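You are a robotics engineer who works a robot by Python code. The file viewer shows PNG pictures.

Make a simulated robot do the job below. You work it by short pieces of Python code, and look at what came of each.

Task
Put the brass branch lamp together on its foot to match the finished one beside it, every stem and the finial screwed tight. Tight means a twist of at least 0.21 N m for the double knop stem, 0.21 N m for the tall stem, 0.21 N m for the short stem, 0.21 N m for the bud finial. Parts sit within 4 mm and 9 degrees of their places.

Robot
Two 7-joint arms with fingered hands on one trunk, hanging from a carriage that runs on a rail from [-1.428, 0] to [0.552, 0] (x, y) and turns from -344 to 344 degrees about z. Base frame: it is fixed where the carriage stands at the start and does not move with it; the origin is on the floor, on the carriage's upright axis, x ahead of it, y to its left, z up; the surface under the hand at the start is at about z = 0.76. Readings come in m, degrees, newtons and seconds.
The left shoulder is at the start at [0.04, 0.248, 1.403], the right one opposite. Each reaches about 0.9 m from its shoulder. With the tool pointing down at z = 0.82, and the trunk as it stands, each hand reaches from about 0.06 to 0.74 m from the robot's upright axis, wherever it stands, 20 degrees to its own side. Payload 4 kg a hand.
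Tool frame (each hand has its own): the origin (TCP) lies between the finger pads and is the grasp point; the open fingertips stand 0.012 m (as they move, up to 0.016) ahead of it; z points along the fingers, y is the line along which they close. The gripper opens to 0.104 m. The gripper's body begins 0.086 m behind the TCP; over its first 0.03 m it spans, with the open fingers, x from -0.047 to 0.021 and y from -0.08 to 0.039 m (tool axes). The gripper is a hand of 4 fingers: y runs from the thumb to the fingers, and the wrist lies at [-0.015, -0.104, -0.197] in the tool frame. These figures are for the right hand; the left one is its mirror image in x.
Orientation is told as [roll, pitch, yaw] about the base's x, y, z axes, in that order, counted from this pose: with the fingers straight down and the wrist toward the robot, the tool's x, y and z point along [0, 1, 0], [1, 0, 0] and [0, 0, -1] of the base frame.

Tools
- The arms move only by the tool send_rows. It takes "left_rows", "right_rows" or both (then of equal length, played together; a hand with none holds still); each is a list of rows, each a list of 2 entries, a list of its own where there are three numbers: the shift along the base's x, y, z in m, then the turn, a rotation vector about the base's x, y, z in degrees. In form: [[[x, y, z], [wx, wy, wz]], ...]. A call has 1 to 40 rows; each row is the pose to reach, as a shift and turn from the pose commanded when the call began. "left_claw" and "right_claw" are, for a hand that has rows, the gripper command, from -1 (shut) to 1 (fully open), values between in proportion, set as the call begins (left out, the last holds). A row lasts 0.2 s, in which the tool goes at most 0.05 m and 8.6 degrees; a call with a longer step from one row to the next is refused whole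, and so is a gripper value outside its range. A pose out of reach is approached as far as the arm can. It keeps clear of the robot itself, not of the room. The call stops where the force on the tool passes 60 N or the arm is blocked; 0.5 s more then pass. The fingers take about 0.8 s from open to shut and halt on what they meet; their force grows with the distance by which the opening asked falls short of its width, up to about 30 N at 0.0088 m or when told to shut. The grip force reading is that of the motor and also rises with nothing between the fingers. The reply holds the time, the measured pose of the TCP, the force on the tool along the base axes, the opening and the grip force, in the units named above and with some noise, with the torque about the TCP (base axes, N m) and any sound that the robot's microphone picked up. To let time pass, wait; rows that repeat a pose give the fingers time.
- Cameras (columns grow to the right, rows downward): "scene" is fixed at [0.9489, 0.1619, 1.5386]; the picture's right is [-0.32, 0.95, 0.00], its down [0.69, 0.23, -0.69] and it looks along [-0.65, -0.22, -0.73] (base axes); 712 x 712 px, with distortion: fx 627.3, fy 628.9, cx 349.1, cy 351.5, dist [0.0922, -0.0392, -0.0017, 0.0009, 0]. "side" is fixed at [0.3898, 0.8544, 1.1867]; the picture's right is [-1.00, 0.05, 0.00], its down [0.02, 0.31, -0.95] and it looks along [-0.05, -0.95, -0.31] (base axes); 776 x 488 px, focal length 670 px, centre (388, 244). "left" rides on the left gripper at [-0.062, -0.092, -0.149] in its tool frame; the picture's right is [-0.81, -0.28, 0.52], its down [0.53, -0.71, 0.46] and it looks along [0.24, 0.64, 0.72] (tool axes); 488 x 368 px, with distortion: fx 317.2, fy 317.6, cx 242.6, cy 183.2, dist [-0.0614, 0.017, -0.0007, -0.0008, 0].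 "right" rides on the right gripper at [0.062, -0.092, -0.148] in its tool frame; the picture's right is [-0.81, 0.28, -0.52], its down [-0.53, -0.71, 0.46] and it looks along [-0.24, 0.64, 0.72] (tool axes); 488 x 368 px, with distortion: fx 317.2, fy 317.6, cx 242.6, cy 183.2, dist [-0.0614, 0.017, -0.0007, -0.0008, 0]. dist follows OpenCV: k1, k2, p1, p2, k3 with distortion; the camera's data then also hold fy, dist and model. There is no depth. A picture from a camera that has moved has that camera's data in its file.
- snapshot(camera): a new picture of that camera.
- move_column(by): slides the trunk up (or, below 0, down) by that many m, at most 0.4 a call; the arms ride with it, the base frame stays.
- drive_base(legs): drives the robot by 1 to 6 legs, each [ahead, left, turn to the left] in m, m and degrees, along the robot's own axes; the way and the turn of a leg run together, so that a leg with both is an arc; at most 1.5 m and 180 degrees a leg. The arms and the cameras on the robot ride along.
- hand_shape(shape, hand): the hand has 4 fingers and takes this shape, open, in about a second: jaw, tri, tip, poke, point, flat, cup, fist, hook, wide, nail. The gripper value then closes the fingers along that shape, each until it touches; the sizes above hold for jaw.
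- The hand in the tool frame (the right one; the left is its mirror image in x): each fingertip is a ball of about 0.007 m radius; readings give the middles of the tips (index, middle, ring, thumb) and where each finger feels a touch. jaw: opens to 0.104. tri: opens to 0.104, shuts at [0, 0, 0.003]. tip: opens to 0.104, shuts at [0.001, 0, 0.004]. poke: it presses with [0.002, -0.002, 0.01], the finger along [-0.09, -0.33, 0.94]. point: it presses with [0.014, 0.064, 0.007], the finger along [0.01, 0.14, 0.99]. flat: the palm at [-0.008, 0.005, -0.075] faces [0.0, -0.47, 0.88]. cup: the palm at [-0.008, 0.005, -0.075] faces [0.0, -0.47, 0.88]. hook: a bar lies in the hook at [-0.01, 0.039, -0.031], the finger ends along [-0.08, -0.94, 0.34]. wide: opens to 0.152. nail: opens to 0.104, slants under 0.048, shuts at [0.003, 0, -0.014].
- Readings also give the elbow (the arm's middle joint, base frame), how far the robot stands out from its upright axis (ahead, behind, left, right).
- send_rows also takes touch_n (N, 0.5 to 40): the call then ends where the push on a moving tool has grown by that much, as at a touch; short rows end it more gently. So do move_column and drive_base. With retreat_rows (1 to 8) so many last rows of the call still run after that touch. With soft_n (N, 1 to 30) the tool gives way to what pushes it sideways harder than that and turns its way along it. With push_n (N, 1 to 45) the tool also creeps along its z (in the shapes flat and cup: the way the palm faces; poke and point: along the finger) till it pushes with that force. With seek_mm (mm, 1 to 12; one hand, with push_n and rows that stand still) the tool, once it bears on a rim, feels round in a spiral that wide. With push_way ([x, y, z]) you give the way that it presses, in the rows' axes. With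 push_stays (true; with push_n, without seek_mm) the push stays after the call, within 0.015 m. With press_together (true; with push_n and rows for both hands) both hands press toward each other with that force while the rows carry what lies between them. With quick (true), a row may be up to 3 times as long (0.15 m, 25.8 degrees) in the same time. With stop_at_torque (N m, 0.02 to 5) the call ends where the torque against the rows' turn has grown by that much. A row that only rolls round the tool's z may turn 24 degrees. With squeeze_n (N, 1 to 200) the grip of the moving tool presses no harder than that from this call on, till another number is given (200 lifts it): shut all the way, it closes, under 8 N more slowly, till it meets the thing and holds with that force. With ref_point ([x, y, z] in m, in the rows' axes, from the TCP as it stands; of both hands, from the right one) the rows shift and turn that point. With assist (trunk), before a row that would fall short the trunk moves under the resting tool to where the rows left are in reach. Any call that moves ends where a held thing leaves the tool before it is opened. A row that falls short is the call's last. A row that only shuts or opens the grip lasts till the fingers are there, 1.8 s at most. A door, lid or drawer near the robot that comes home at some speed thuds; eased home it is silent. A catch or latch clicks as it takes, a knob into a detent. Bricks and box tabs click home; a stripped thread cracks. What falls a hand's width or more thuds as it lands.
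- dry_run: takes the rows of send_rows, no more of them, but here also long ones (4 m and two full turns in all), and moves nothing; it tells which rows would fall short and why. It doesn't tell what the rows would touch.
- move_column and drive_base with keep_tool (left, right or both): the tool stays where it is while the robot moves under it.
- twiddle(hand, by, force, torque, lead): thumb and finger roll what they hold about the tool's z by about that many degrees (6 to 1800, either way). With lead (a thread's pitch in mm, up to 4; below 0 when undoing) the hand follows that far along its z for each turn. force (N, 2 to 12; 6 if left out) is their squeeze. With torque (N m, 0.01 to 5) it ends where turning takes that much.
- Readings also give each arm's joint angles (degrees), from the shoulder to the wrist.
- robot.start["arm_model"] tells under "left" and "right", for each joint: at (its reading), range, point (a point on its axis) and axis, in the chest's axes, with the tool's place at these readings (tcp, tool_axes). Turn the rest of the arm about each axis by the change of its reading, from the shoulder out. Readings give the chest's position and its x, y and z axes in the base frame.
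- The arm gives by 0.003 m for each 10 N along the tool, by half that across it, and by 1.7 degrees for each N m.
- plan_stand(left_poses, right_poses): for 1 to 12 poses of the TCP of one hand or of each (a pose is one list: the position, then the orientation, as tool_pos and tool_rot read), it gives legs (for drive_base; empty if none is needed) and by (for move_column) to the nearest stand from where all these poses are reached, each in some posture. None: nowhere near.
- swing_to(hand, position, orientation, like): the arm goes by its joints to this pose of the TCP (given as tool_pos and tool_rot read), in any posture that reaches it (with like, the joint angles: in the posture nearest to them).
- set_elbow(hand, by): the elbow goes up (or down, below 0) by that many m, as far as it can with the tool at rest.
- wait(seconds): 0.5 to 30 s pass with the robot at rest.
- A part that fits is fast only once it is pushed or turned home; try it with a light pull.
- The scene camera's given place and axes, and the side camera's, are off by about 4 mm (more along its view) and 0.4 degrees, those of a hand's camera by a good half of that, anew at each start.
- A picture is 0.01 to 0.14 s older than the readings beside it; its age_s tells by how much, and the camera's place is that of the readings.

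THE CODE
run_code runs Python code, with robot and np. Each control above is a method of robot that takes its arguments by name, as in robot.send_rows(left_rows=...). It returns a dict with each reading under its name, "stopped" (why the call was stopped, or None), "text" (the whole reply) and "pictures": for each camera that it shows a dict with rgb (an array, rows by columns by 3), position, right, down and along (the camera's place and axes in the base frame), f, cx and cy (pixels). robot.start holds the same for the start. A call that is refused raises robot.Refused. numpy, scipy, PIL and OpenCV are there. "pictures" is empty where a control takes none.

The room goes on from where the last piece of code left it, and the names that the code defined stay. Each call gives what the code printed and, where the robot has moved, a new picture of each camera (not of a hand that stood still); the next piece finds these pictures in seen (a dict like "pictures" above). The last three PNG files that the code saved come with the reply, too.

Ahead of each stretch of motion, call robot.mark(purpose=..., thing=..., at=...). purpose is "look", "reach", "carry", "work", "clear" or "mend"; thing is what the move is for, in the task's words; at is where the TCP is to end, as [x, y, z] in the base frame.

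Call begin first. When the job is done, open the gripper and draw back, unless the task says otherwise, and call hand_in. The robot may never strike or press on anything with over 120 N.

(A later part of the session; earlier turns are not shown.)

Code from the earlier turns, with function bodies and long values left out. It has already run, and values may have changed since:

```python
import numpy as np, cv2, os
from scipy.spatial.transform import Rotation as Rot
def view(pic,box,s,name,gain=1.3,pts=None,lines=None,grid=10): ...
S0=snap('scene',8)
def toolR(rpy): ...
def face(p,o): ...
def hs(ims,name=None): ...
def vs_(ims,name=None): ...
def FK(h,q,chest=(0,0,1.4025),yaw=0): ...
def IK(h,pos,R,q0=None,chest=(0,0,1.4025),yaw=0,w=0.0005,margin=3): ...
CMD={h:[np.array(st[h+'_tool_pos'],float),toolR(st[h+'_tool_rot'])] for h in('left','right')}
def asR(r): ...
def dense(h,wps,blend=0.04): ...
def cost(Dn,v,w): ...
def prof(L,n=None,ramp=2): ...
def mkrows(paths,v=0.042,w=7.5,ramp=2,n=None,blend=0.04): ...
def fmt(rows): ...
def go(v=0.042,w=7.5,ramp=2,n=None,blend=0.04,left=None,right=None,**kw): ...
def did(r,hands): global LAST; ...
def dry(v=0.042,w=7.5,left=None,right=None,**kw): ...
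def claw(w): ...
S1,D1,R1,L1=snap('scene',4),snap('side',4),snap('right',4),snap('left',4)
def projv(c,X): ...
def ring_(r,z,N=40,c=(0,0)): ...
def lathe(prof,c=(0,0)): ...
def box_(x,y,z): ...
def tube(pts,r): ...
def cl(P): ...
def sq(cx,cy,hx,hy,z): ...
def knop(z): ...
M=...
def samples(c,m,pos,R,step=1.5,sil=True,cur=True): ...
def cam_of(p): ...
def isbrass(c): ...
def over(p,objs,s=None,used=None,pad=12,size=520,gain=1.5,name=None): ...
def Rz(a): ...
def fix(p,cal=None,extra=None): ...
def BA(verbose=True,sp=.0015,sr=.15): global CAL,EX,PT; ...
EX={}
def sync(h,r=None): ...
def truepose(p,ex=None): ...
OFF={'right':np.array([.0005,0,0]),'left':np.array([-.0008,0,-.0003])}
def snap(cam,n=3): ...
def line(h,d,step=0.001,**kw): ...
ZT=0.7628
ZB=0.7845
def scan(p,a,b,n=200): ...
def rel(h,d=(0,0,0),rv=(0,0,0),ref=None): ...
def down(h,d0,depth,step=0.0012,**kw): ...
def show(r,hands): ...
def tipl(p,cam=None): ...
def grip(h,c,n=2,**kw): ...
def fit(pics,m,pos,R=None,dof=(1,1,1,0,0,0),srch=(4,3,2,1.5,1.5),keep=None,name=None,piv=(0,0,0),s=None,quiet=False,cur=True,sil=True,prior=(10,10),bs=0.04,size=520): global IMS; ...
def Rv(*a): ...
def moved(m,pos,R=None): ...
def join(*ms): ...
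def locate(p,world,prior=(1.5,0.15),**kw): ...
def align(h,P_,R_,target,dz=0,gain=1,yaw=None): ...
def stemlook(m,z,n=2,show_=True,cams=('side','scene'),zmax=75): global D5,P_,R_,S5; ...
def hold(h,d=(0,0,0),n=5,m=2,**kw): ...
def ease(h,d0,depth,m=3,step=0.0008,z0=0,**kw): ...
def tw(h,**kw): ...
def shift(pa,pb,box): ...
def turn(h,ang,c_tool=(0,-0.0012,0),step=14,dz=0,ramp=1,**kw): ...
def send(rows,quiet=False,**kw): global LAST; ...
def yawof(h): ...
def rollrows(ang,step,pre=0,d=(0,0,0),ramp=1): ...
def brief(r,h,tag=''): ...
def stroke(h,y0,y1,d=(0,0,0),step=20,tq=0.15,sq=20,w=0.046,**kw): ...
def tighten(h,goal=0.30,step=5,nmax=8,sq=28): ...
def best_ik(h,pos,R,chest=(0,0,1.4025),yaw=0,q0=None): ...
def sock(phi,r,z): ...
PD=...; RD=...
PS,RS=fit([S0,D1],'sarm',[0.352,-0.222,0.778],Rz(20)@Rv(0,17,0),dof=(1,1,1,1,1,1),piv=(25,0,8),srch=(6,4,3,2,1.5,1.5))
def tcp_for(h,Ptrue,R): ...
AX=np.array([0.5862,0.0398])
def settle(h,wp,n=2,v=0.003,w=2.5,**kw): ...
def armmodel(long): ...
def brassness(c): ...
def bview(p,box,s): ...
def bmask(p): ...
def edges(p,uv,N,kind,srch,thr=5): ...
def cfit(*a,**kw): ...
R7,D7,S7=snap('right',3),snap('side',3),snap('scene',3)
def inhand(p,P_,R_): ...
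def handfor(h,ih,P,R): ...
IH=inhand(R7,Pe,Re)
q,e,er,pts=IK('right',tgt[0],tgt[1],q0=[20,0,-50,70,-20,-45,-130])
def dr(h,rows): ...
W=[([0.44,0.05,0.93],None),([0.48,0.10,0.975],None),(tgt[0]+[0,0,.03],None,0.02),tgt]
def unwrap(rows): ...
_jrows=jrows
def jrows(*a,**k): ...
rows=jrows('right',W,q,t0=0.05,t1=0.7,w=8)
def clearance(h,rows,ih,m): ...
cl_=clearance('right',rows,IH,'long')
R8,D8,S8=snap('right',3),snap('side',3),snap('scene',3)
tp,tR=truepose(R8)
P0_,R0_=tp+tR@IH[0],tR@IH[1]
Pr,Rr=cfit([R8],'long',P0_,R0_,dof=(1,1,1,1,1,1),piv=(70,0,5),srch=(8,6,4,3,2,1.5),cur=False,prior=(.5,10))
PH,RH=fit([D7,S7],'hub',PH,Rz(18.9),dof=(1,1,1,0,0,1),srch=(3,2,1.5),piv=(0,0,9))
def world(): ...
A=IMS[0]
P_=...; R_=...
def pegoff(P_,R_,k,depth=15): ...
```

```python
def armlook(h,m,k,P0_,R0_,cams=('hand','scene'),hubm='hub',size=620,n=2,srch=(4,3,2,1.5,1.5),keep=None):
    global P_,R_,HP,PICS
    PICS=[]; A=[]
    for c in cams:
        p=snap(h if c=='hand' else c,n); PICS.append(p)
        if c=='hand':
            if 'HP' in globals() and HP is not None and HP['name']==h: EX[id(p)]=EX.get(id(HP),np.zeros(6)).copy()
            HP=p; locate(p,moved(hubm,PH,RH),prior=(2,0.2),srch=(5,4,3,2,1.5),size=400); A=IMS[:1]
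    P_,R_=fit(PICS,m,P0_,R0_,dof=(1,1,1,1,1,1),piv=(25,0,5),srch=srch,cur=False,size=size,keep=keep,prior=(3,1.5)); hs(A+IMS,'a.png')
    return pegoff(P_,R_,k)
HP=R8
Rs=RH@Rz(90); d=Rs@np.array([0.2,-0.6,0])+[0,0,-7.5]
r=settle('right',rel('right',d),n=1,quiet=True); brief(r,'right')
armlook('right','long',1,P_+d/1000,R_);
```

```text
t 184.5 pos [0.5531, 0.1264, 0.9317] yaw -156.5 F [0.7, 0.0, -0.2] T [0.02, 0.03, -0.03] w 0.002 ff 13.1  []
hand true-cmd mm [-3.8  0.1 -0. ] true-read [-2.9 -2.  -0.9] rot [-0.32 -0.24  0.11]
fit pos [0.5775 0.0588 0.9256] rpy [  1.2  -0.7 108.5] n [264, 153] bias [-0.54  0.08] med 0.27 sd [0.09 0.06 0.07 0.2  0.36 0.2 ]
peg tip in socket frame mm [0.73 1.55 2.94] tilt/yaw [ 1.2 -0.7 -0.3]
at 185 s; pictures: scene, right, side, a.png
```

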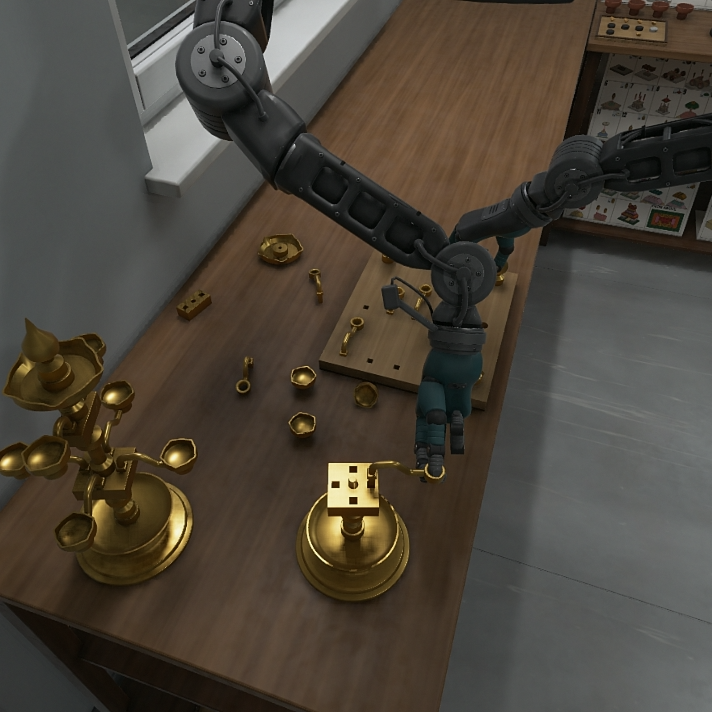

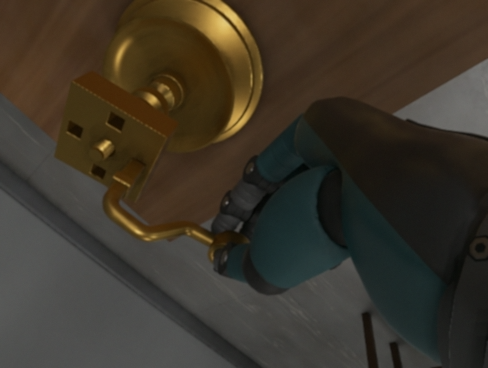

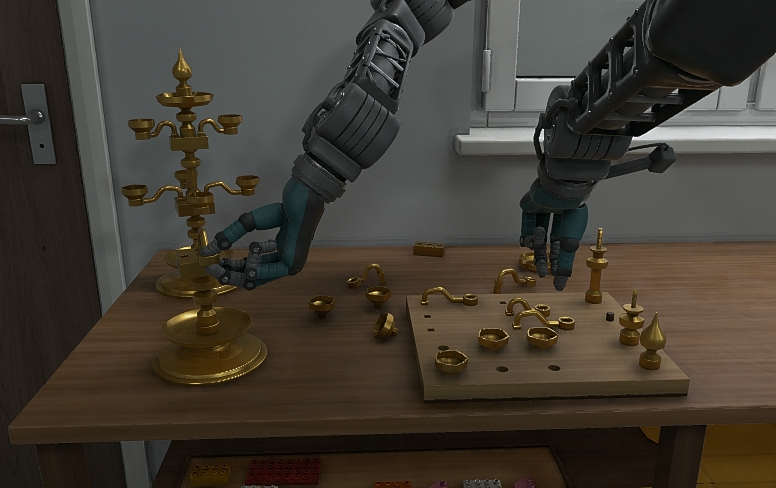

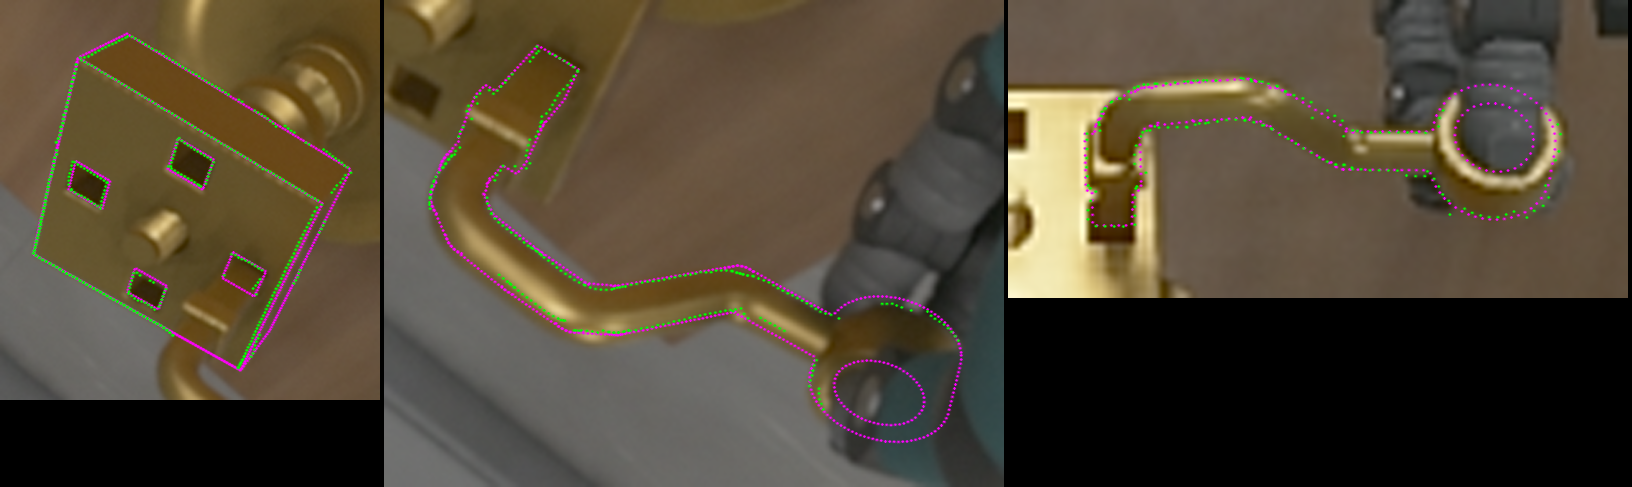

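```python
d=Rs@np.array([-0.6,-1.4,0])+[0,0,-1.8]
r=settle('right',rel('right',d),n=1,quiet=True); brief(r,'right')
armlook('right','long',1,P_+d/1000,R_);
hs([view(PICS[0],(85,135,165,215),8,None,1.6),view(PICS[1],(355,460,390,495),16,None,1.6)],'b.png');
```

```text
t 185.2 pos [0.5538, 0.1259, 0.9293] yaw -156.6 F [-0.2, -0.2, -1.3] T [0.03, 0.02, 0.01] w 0.002 ff 12.9  []
hand true-cmd mm [-4.6  0.7  0.6] true-read [-2.9 -1.   0.4] rot [-0.54 -0.08  0.05]
fit pos [0.5781 0.0593 0.9245] rpy [  1.6  -0.4 108.2] n [268, 150] bias [-0.59  0.08] med 0.25 sd [0.09 0.06 0.07 0.2  0.34 0.19]
peg tip in socket frame mm [0.95 0.93 1.82] tilt/yaw [ 1.6 -0.4 -0.6]
at 185 s; pictures: scene, side, a.png, b.png
```

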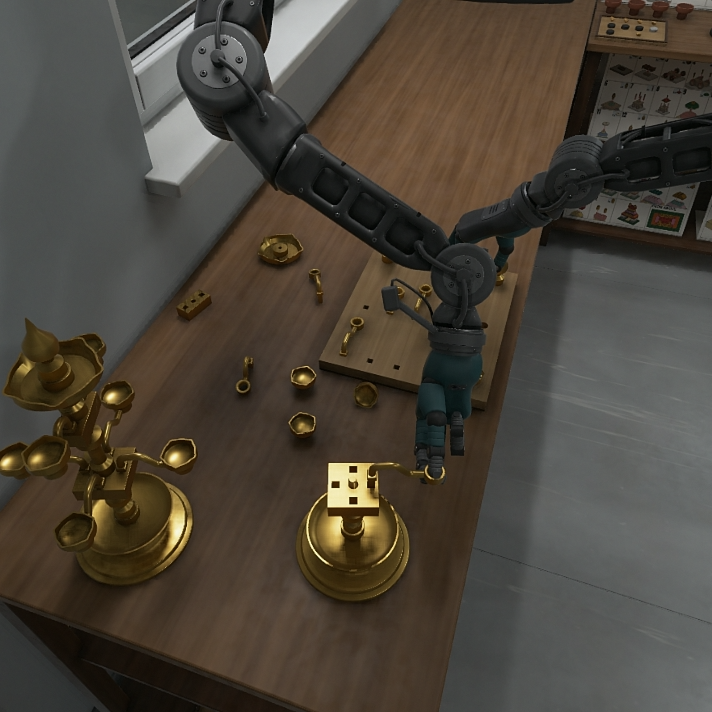

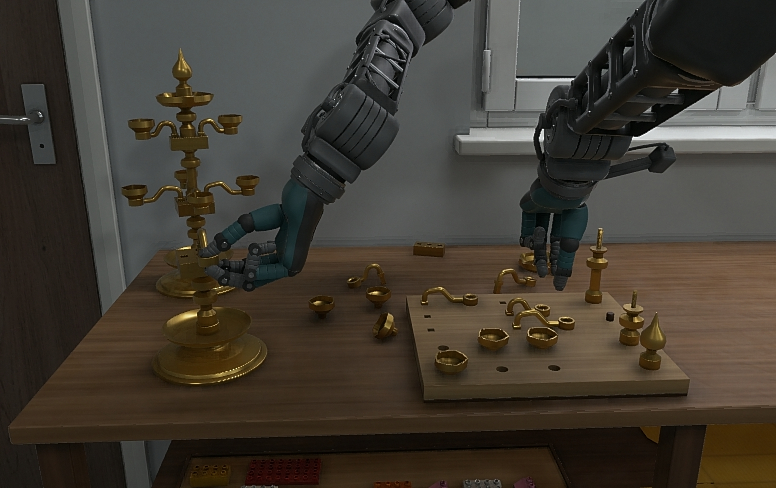

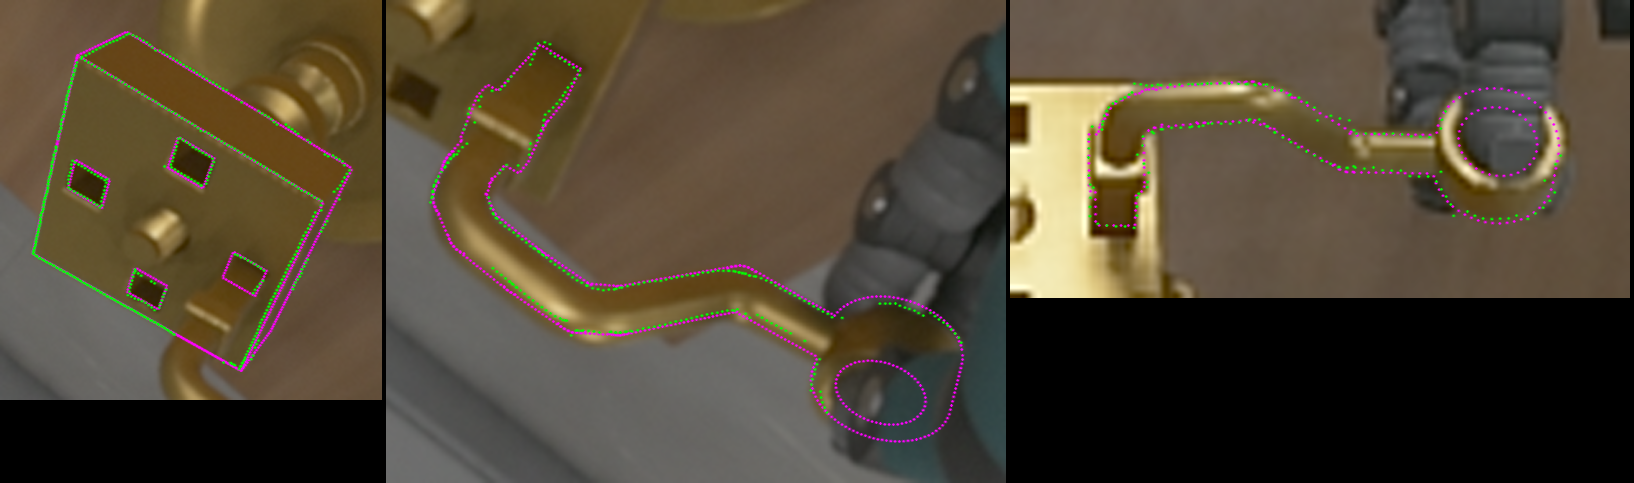

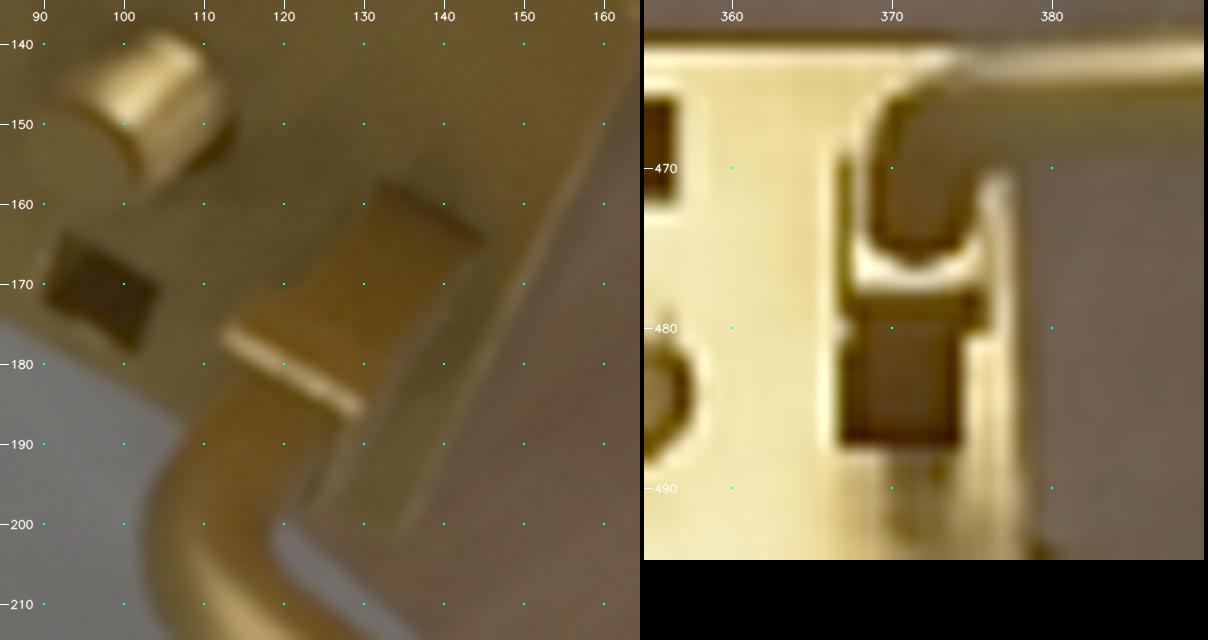

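```python
d=Rs@np.array([-0.5,-0.4,0])
r=ease('right',d,6,m=1,step=0.0012,quiet=True); brief(r,'right')
armlook('right','long',1,P_+d/1000-[0,0,.006],R_);
hs([view(PICS[0],(85,135,165,215),8,None,1.6),view(PICS[1],(355,460,390,495),16,None,1.6)],'b.png');
```

```text
t 187.0 pos [0.5541, 0.1243, 0.9239] yaw -156.5 F [0.3, 0.3, -1.2] T [0.02, 0.03, 0.0] w 0.0019 ff 13.2  []
hand true-cmd mm [-4.1  0.2  0.2] true-read [-2.1 -0.3 -0.6] rot [-0.41 -0.3   0.03]
fit pos [0.5784 0.0583 0.9189] rpy [  2.5  -0.7 108.4] n [266, 150] bias [-0.68 -0.  ] med 0.3 sd [0.12 0.07 0.07 0.22 0.49 0.23]
peg tip in socket frame mm [-0.04  1.17 -3.77] tilt/yaw [ 2.5 -0.7 -0.4]
at 187 s; pictures: scene, right, side, a.png, b.png
```

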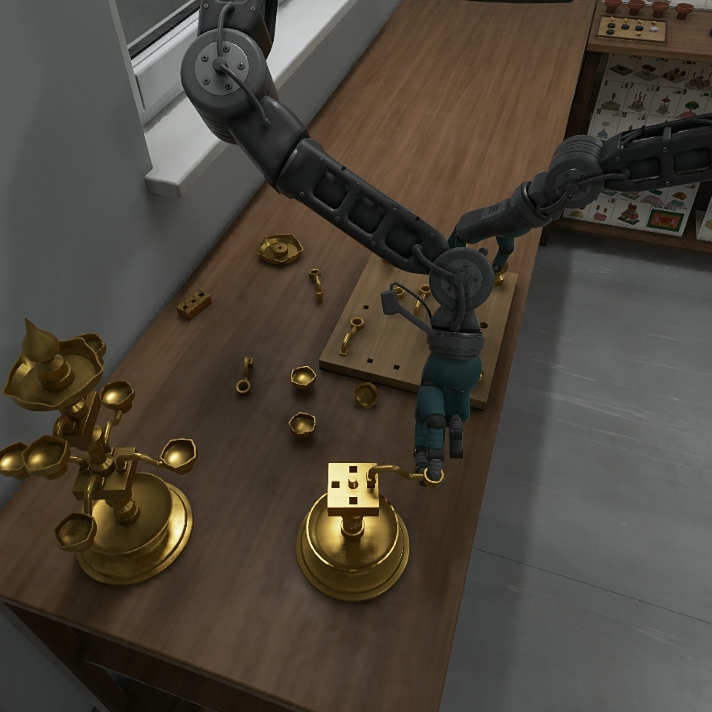

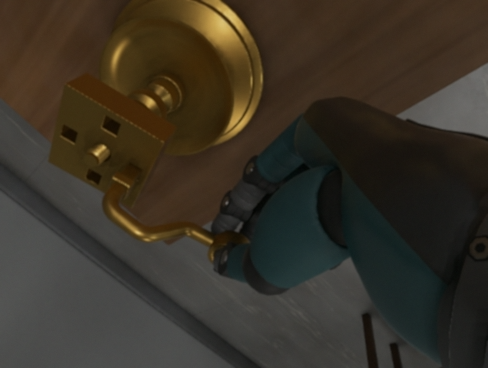

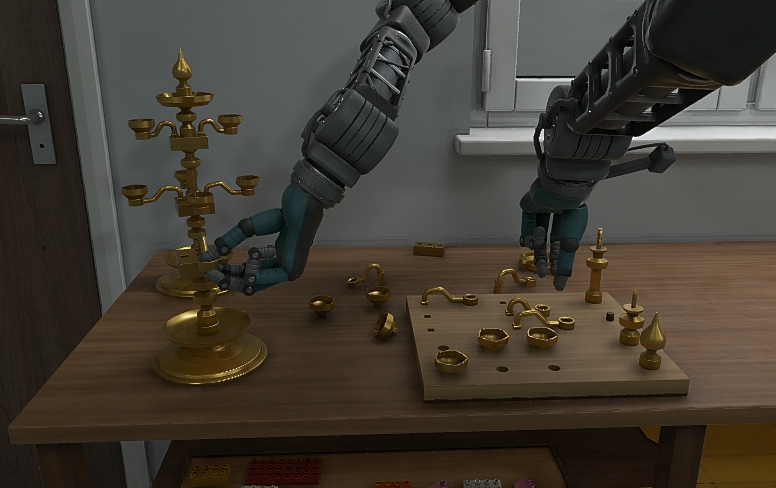

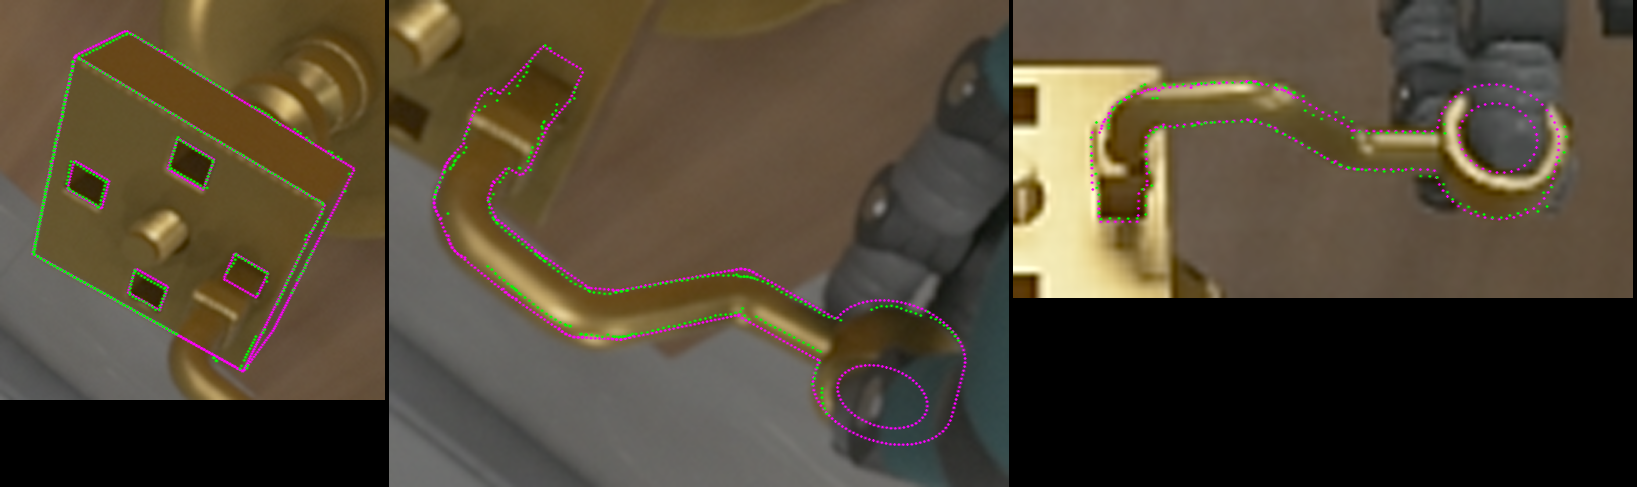

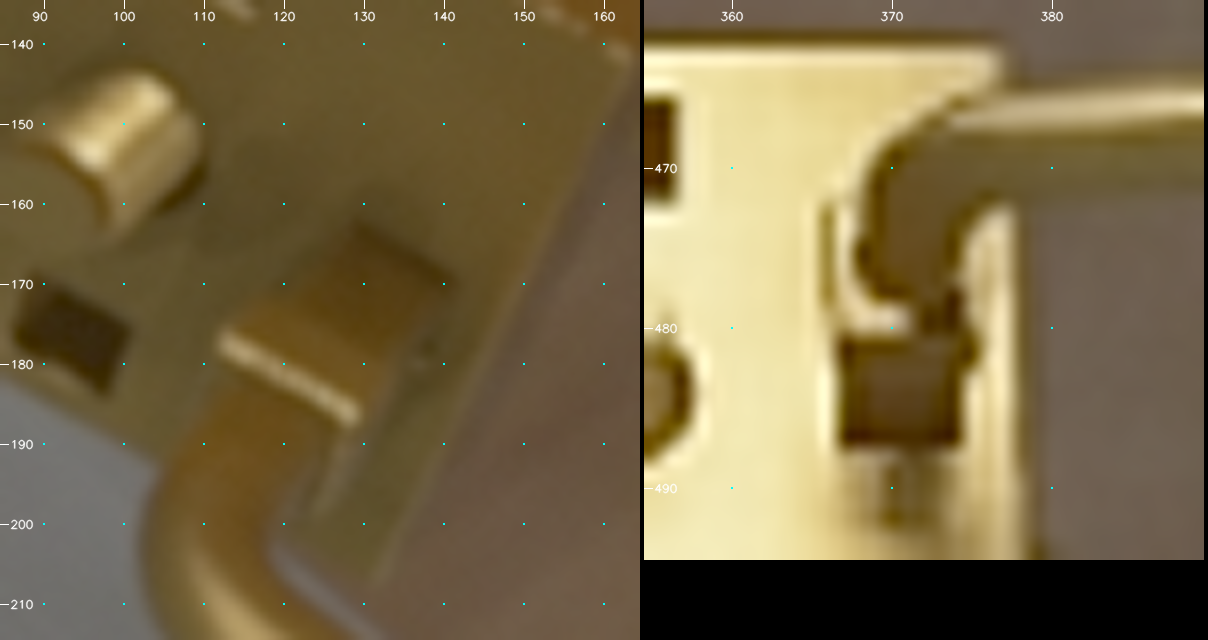

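```python
r=ease('right',(0.2,0),12,m=1,step=0.002,touch_n=2.5,quiet=True); brief(r,'right')
armlook('right','long',1,P_-[0,0,.011],R_,keep=lambda n,X,uv:X[:,2]>-0.5);
hs([view(PICS[0],(75,135,165,215),8,None,1.6),view(PICS[1],(345,455,390,495),14,None,1.6)],'b.png');
```

```text
t 188.7 pos [0.5555, 0.1259, 0.9107] yaw -156.5 F [-0.3, -0.2, -1.5] T [0.02, 0.0, 0.0] w 0.0019 ff 12.6  []
hand true-cmd mm [-2.6  0.5 -0.3] true-read [-1.7 -1.5  0. ] rot [-0.27 -0.32  0.07]
fit pos [0.578  0.059  0.9063] rpy [  2.2  -1.2 106.5] n [234, 143] bias [-0.28  0.13] med 0.3 sd [0.13 0.08 0.07 0.26 0.53 0.23]
peg tip in socket frame mm [  0.93   1.3  -16.34] tilt/yaw [ 2.2 -1.2 -2.3]
at 189 s; pictures: scene, right, side, a.png, b.png
```

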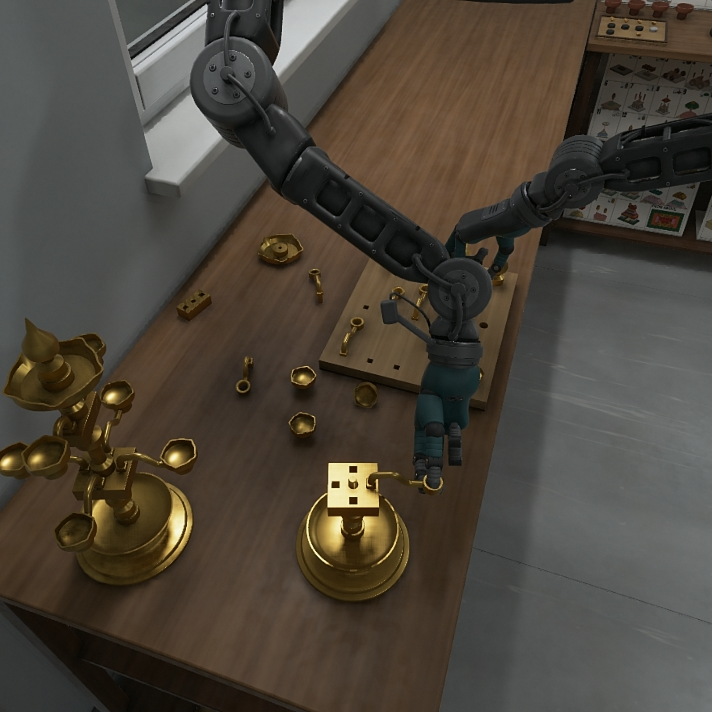

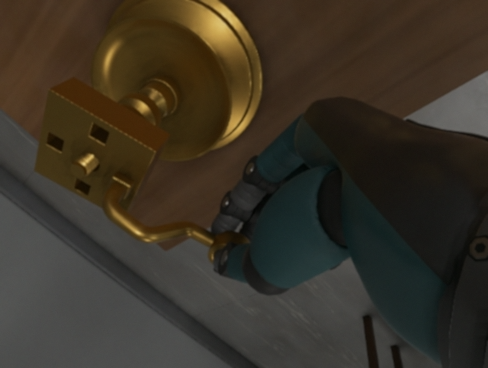

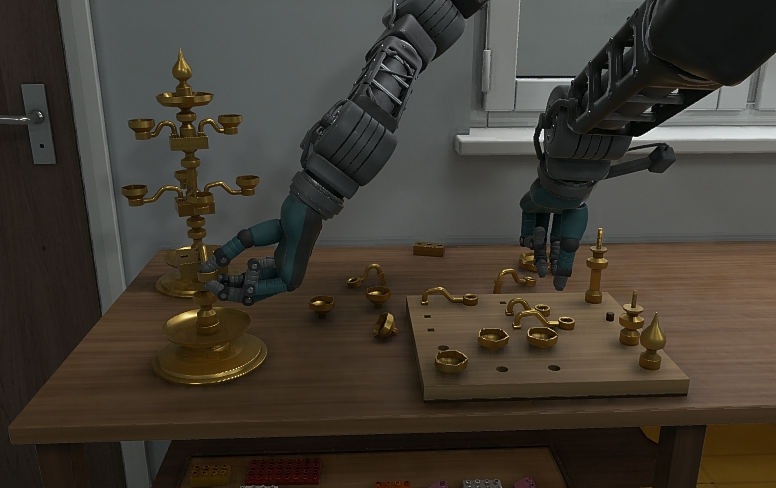

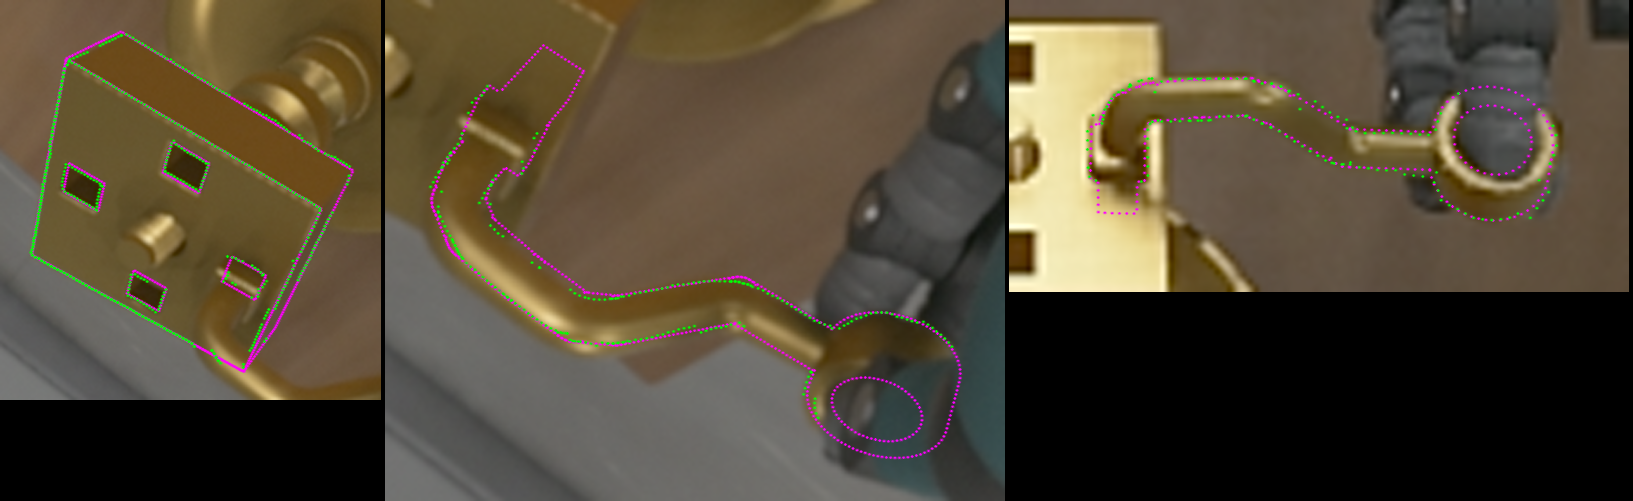

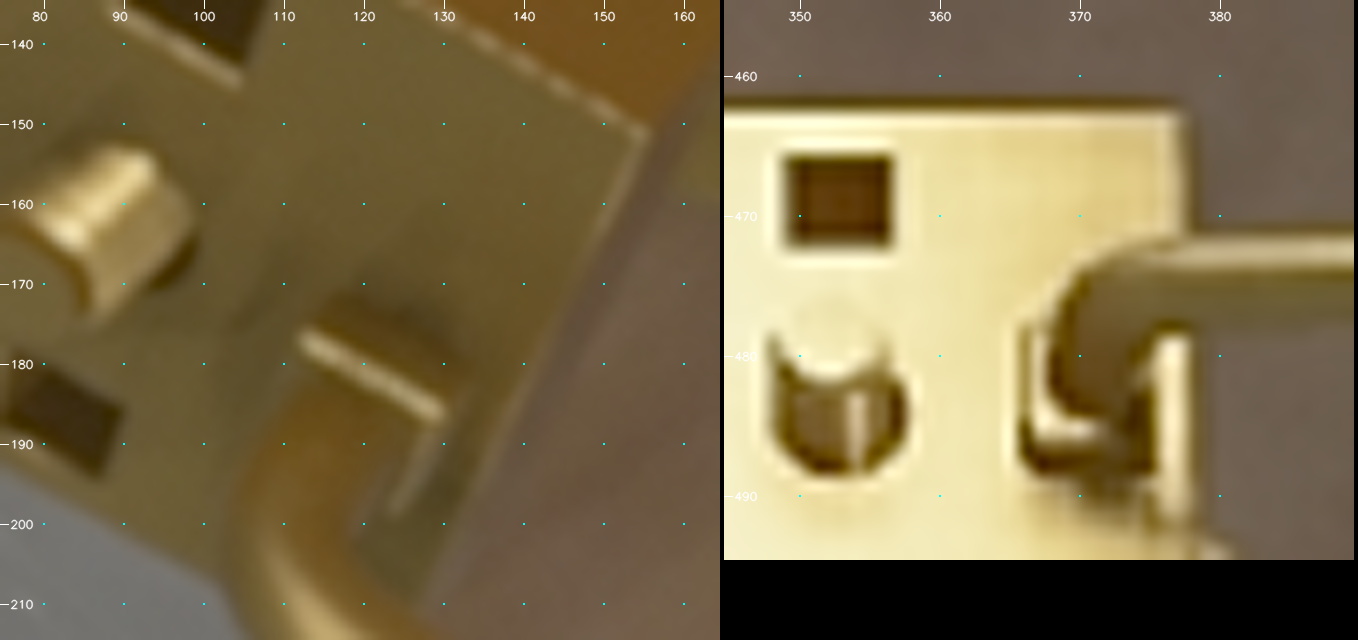

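```python
robot.mark(purpose='clear',thing='long arm',at=[0.38,-0.17,0.90])
r=grip('right',claw(0.034),n=2,quiet=True); brief(r,'right')
p0=CMD['right'][0].copy(); zt=CMD['right'][1][:,2].copy(); zt[2]=0
Rend=toolR([0,0,-20]); pend=np.array([0.39,-0.17,0.90])
q,e,er,pts=IK('right',pend,Rend,q0=[0,20,-40,110,-20,-70,70]); print(q,pts[3])
rowsR=jrows('right',[(p0-zt*0.06,None,0.02),([0.43,0.0,0.94],None),(pend,Rend)],q,t0=0.16,t1=1.0,w=8)
RC=np.array([0.0994,0.0145]); 
rl=mkrows({'left':[([RC[0]+.001,RC[1],0.86],[0,0,-80],0.03),([RC[0]+.001,RC[1],0.815],[0,0,-80])]},n=len(rowsR))['left']
t=robot.dry_run(right_rows=fmt(rowsR),left_rows=fmt(rl))['text']; print(len(rowsR),t.split('\n')[0]); assert 'every row' in t
robot.mark(purpose='reach',thing='long arm on the board (left hand); right hand clears',at=[0.10,0.0145,0.815])
r=send({'right':rowsR,'left':rl},left_claw=claw(0.036))
L8,D8,S8=snap('left',3),snap('side',2),snap('scene',2)
PC,RC_=fit([S1,D1],'long',[0.1694,0.0147,ZB],Rz(180),dof=(1,1,1,0,0,1),piv=(35,0,5),keep=lambda n,X,uv:X[:,2]>0)
Pc,Rc=fit([L8],'long',PC,RC_,dof=(1,1,0,0,0,0),srch=(8,6,4,3,2,1.5),keep=lambda n,X,uv:X[:,0]>50)
tp,tR=truepose(L8); print('tips in arm frame',(tp+L8['tips']@tR.T-Pc)@Rc*1000)
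hs([IMS[0],view(D8,(520,255,620,340),7,None,1.6,lines=tipl(L8,cam_of(D8)))],'a.png')
fit([D8,S8],'hub',PH,RH,dof=(1,1,1,1,1,1),srch=(3,2,1.5),piv=(0,0,9));
```

```text
t 190.1 pos [0.5556, 0.1258, 0.9108] yaw -156.2 F [-0.6, -0.5, -0.4] T [-0.01, 0.02, 0.0] w 0.0343 ff 0.1  []
[ -7.3781  28.4403 -37.376  117.2794 -16.335  -77.2387  66.8764] [ 0.0264 -0.3865  1.1076]
31 every row is in reach
t 196.8 stopped: None
  right pos [0.3904, -0.1666, 0.9002] rot [0.0, 0.1, -19.6] d(mm) [0.4 3.4 0.2] F [-0.7, 0.3, 0.4] T [-0.01, -0.01, -0.01] w 0.0342 ff 0.1
    q [-16.8, 13.7, -25.0, 117.0, -23.3, -71.5, 51.3] elbow [-0.0262, -0.3142, 1.0952] tips [[0.0093, 0.0239, 0.0044], [-0.008, 0.0244, 0.0036], [-0.0253, -0.0067, -0.0564], [-0.0004, -0.0265, 0.0029]]
  left pos [0.098, 0.0142, 0.8102] rot [0.5, 0.4, -80.2] d(mm) [-2.4 -0.3 -4.8] F [0.0, 0.9, 0.5] T [0.0, 0.01, -0.01] w 0.0351 ff 0.1
    q [18.0, 41.5, -101.4, 114.2, -4.7, -36.4, 24.4] elbow [0.1152, 0.4416, 1.1529] tips [[-0.0084, 0.0254, 0.0028], [0.0088, 0.0254, 0.0042], [0.0247, -0.0072, -0.054], [-0.0003, -0.0268, 0.0026]]
fit pos [0.1693 0.0145 0.785 ] rpy [   0.    0. -180.] n [84, 134] bias [-0.13 -0.08] med 0.3 sd [0.21 0.23 0.22 0.36]
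fit pos [0.1695 0.0142 0.785 ] rpy [   0.    0. -180.] n [121] bias [-0.16] med 0.39 sd [0.09 0.1 ]
tips in arm frame [[ 73.8757  26.0903  26.6904]
 [ 56.9166  23.1533  25.4406]
 [ 47.2267 -11.188   84.0033]
 [ 74.7767 -26.7232  27.3255]]
fit pos [0.5853 0.0395 0.8899] rpy [-0.7  0.6 18.9] n [209, 282] bias [0.03 0.14] med 0.19 sd [0.09 0.09 0.1  0.24 0.22 0.19]
at 197 s; pictures: scene, right, left, side, a.png
```

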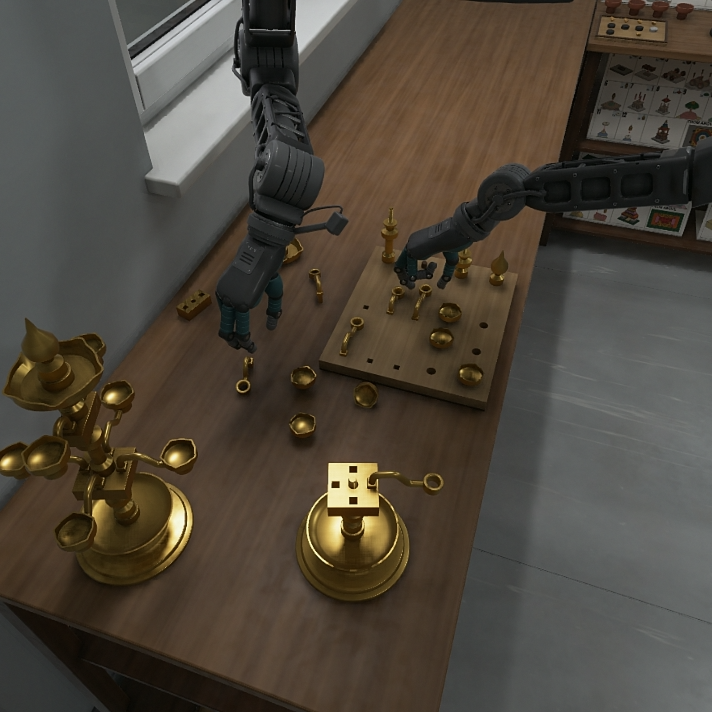

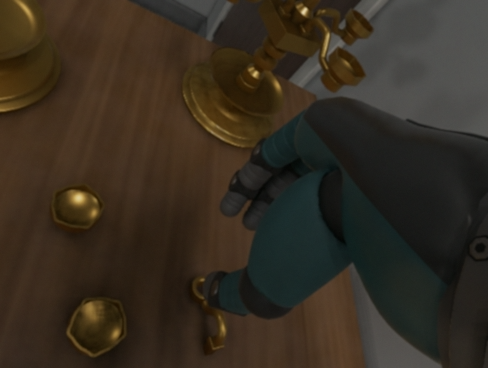

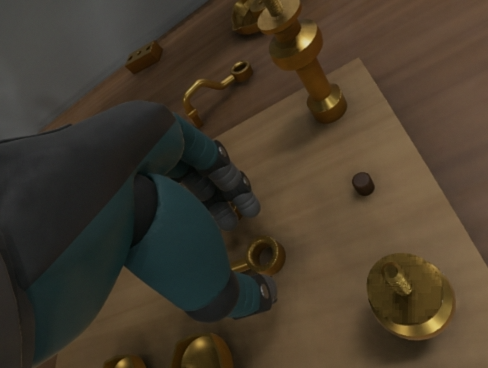

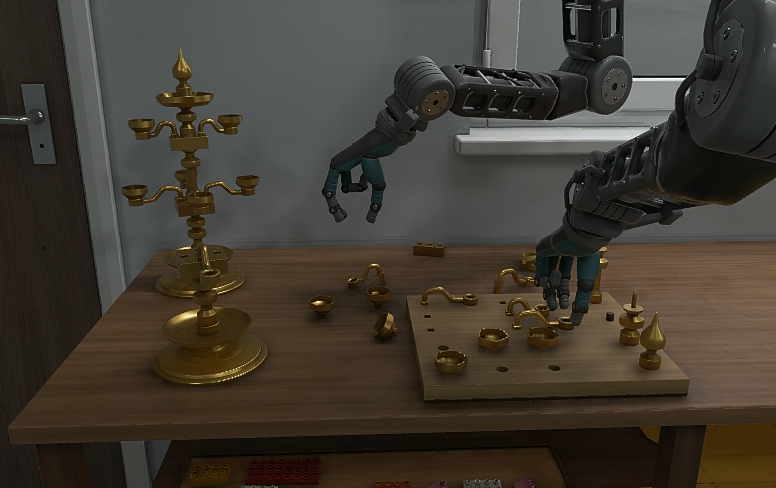

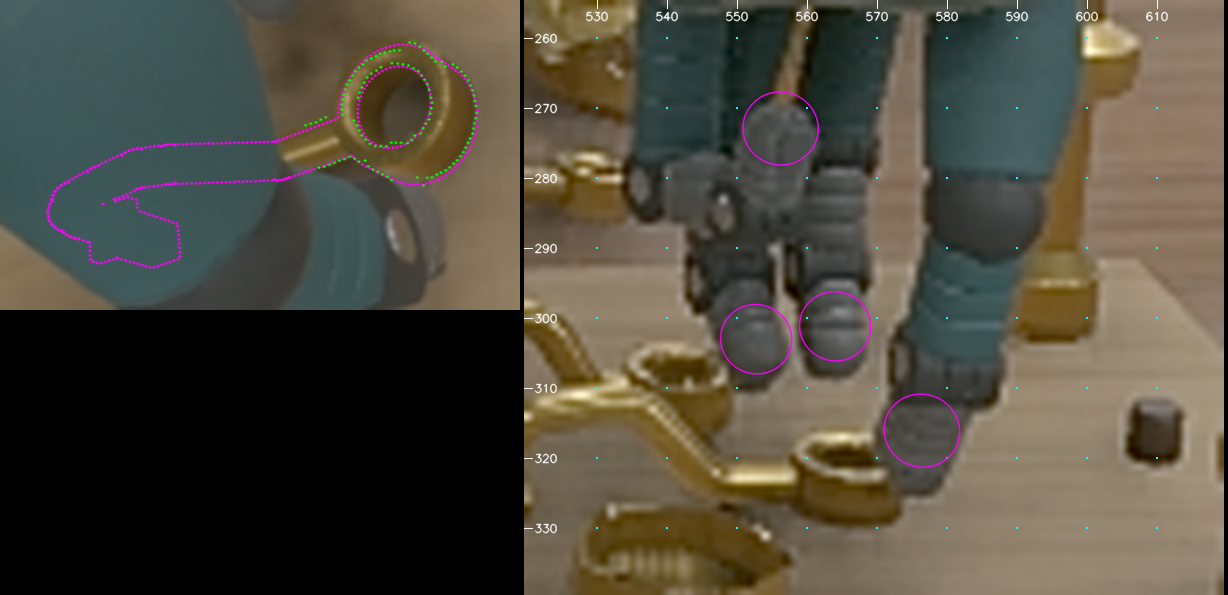

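```python
POSE={}
for n in('tall','short','fin'): POSE[n]=(fit([S0,D1],n,np.r_[PT[n][:2],ZB],dof=(1,1,1,0,0,0))[0],np.eye(3))
POSE['C']=(PC,RC_)
POSE['A']=fit([S1,D1],'long',[0.2886,-0.0753,ZB],Rz(180),dof=(1,1,1,0,0,1),piv=(35,0,5),keep=lambda n,X,uv:X[:,2]>0)
POSE['B']=fit([S1,D1],'sarm',[0.1691,-0.030,ZB],Rz(180),dof=(1,1,1,0,0,1),piv=(25,0,5),keep=lambda n,X,uv:X[:,2]>0)
POSE['D']=(PD,RD);POSE['S']=(PS,RS)
MOD=dict(tall='tall',short='short',fin='fin',A='long',B='sarm',C='long',D='long',S='sarm')
def wm(*ns): return join(*[moved(MOD[n],*POSE[n]) for n in ns])
OFF['left']=np.array([-.0008,0,-.0035])
locate(L8,wm('tall','short','C','D'),prior=(3,0.3),srch=(6,4,3,2,1.5),size=900,name='a.png')
tp,tR=truepose(L8); print('tips in arm frame',(tp+L8['tips']@tR.T-PC)@RC_*1000, 'ring in tool',tR.T@(PC+RC_@[.07,0,.0075]-tp)*1000)
```

```text
fit pos [ 0.0299 -0.075   0.7845] rpy [0. 0. 0.] n [161, 148] bias [0.09 0.09] med 0.21 sd [0.14 0.18 0.19]
fit pos [0.0295 0.0646 0.7842] rpy [0. 0. 0.] n [112, 136] bias [-0.08  0.21] med 0.21 sd [0.16 0.2  0.18]
fit pos [0.0295 0.1295 0.7847] rpy [0. 0. 0.] n [93, 131] bias [0.12 0.12] med 0.17 sd [0.14 0.17 0.16]
fit pos [ 0.2888 -0.0753  0.7842] rpy [   0.     0.  -179.8] n [97, 126] bias [-0.09  0.26] med 0.26 sd [0.18 0.23 0.18 0.35]
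fit pos [ 0.1691 -0.0301  0.7842] rpy [   0.     0.  -179.8] n [69, 106] bias [-0.    0.03] med 0.26 sd [0.2  0.25 0.22 0.52]
hand true-cmd mm [ 0.1 -0.3 -4.2] true-read [2.5 0.  0.6] rot [ 0.04 -0.11  0.06]
tips in arm frame [[ 72.6944  26.7052  22.7211]
 [ 55.7359  23.7505  21.505 ]
 [ 46.1891 -10.5593  80.1096]
 [ 73.6489 -26.107   23.3914]] ring in tool [-1.3403 -0.3375 18.2871]
at 197 s; pictures: a.png
```

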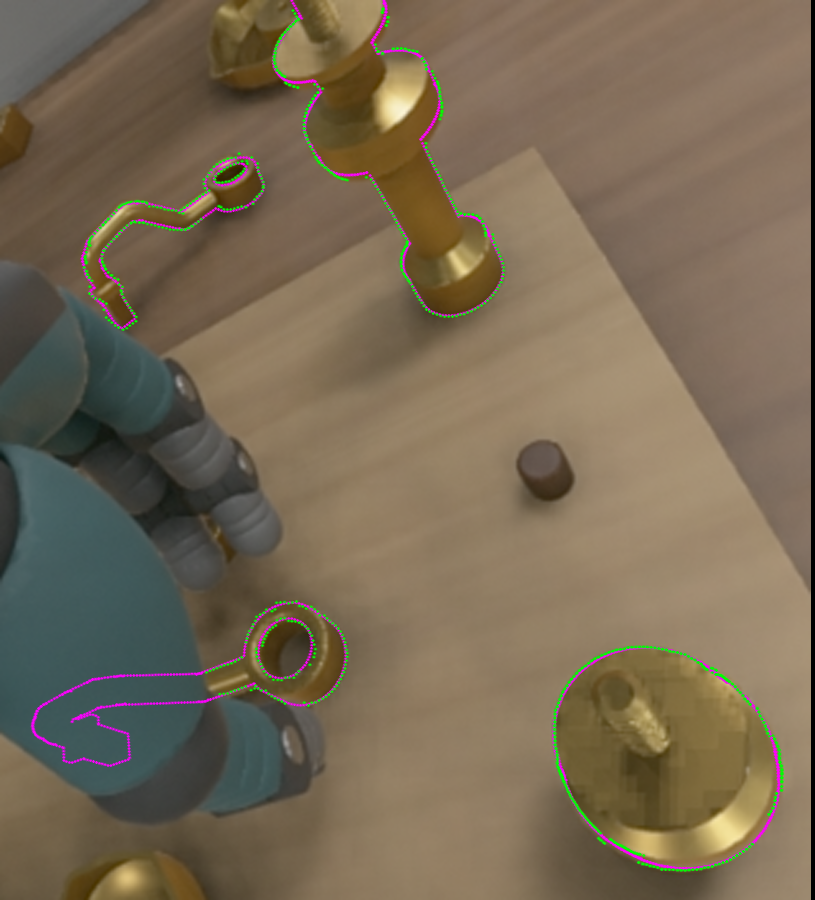

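```python
import inspect
Sx=snap('scene',2); Dx=snap('side',2); Lx=snap('left',2)
view(Sx,(0,0,712,712),1.5,'a.png',grid=0)
view(Dx,(0,0,776,488),1.5,'b.png',grid=0)
view(Lx,(0,0,488,368),2.2,'c.png',grid=0,lines=tipl(Lx))
print(POSE)
```

```text
{'tall': (array([ 0.0299, -0.075 ,  0.7845]), array([[1., 0., 0.],
       [0., 1., 0.],
       [0., 0., 1.]])), 'short': (array([0.0295, 0.0646, 0.7842]), array([[1., 0., 0.],
       [0., 1., 0.],
       [0., 0., 1.]])), 'fin': (array([0.0295, 0.1295, 0.7847]), array([[1., 0., 0.],
       [0., 1., 0.],
       [0., 0., 1.]])), 'C': (array([0.1693, 0.0145, 0.785 ]), array([[-1.    ,  0.0001,  0.    ],
       [-0.0001, -1.    ,  0.    ],
       [ 0.    ,  0.    ,  1.    ]])), 'A': (array([ 0.2888, -0.0753,  0.7842]), array([[-1.    ,  0.0033,  0.    ],
       [-0.0033, -1.    ,  0.    ],
       [ 0.    ,  0.    ,  1.    ]])), 'B': (array([ 0.1691, -0.0301,  0.7842]), array([[-1.    ,  0.0043,  0.    ],
       [-0.0043, -1.    ,  0.    ],
       [ 0.    ,  0.    ,  1.    ]])), 'D': (array([ 0.1568, -0.1668,  0.7774]), array([[-0.8473,  0.4905, -0.2036],
       [-0.4823, -0.8712, -0.0917],
       [-0.2223,  0.0204,  0.9748]])), 'S': (array([ 0.3482, -0.2189,  0.7773]), array([[ 0.9409, -0.2369,  0.2419],
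       [ 0.2193,  0.9708,  0.0976],
       [-0.258 , -0.0387,  0.9654]]))}
at 197 s; pictures: a.png, b.png, c.png
```

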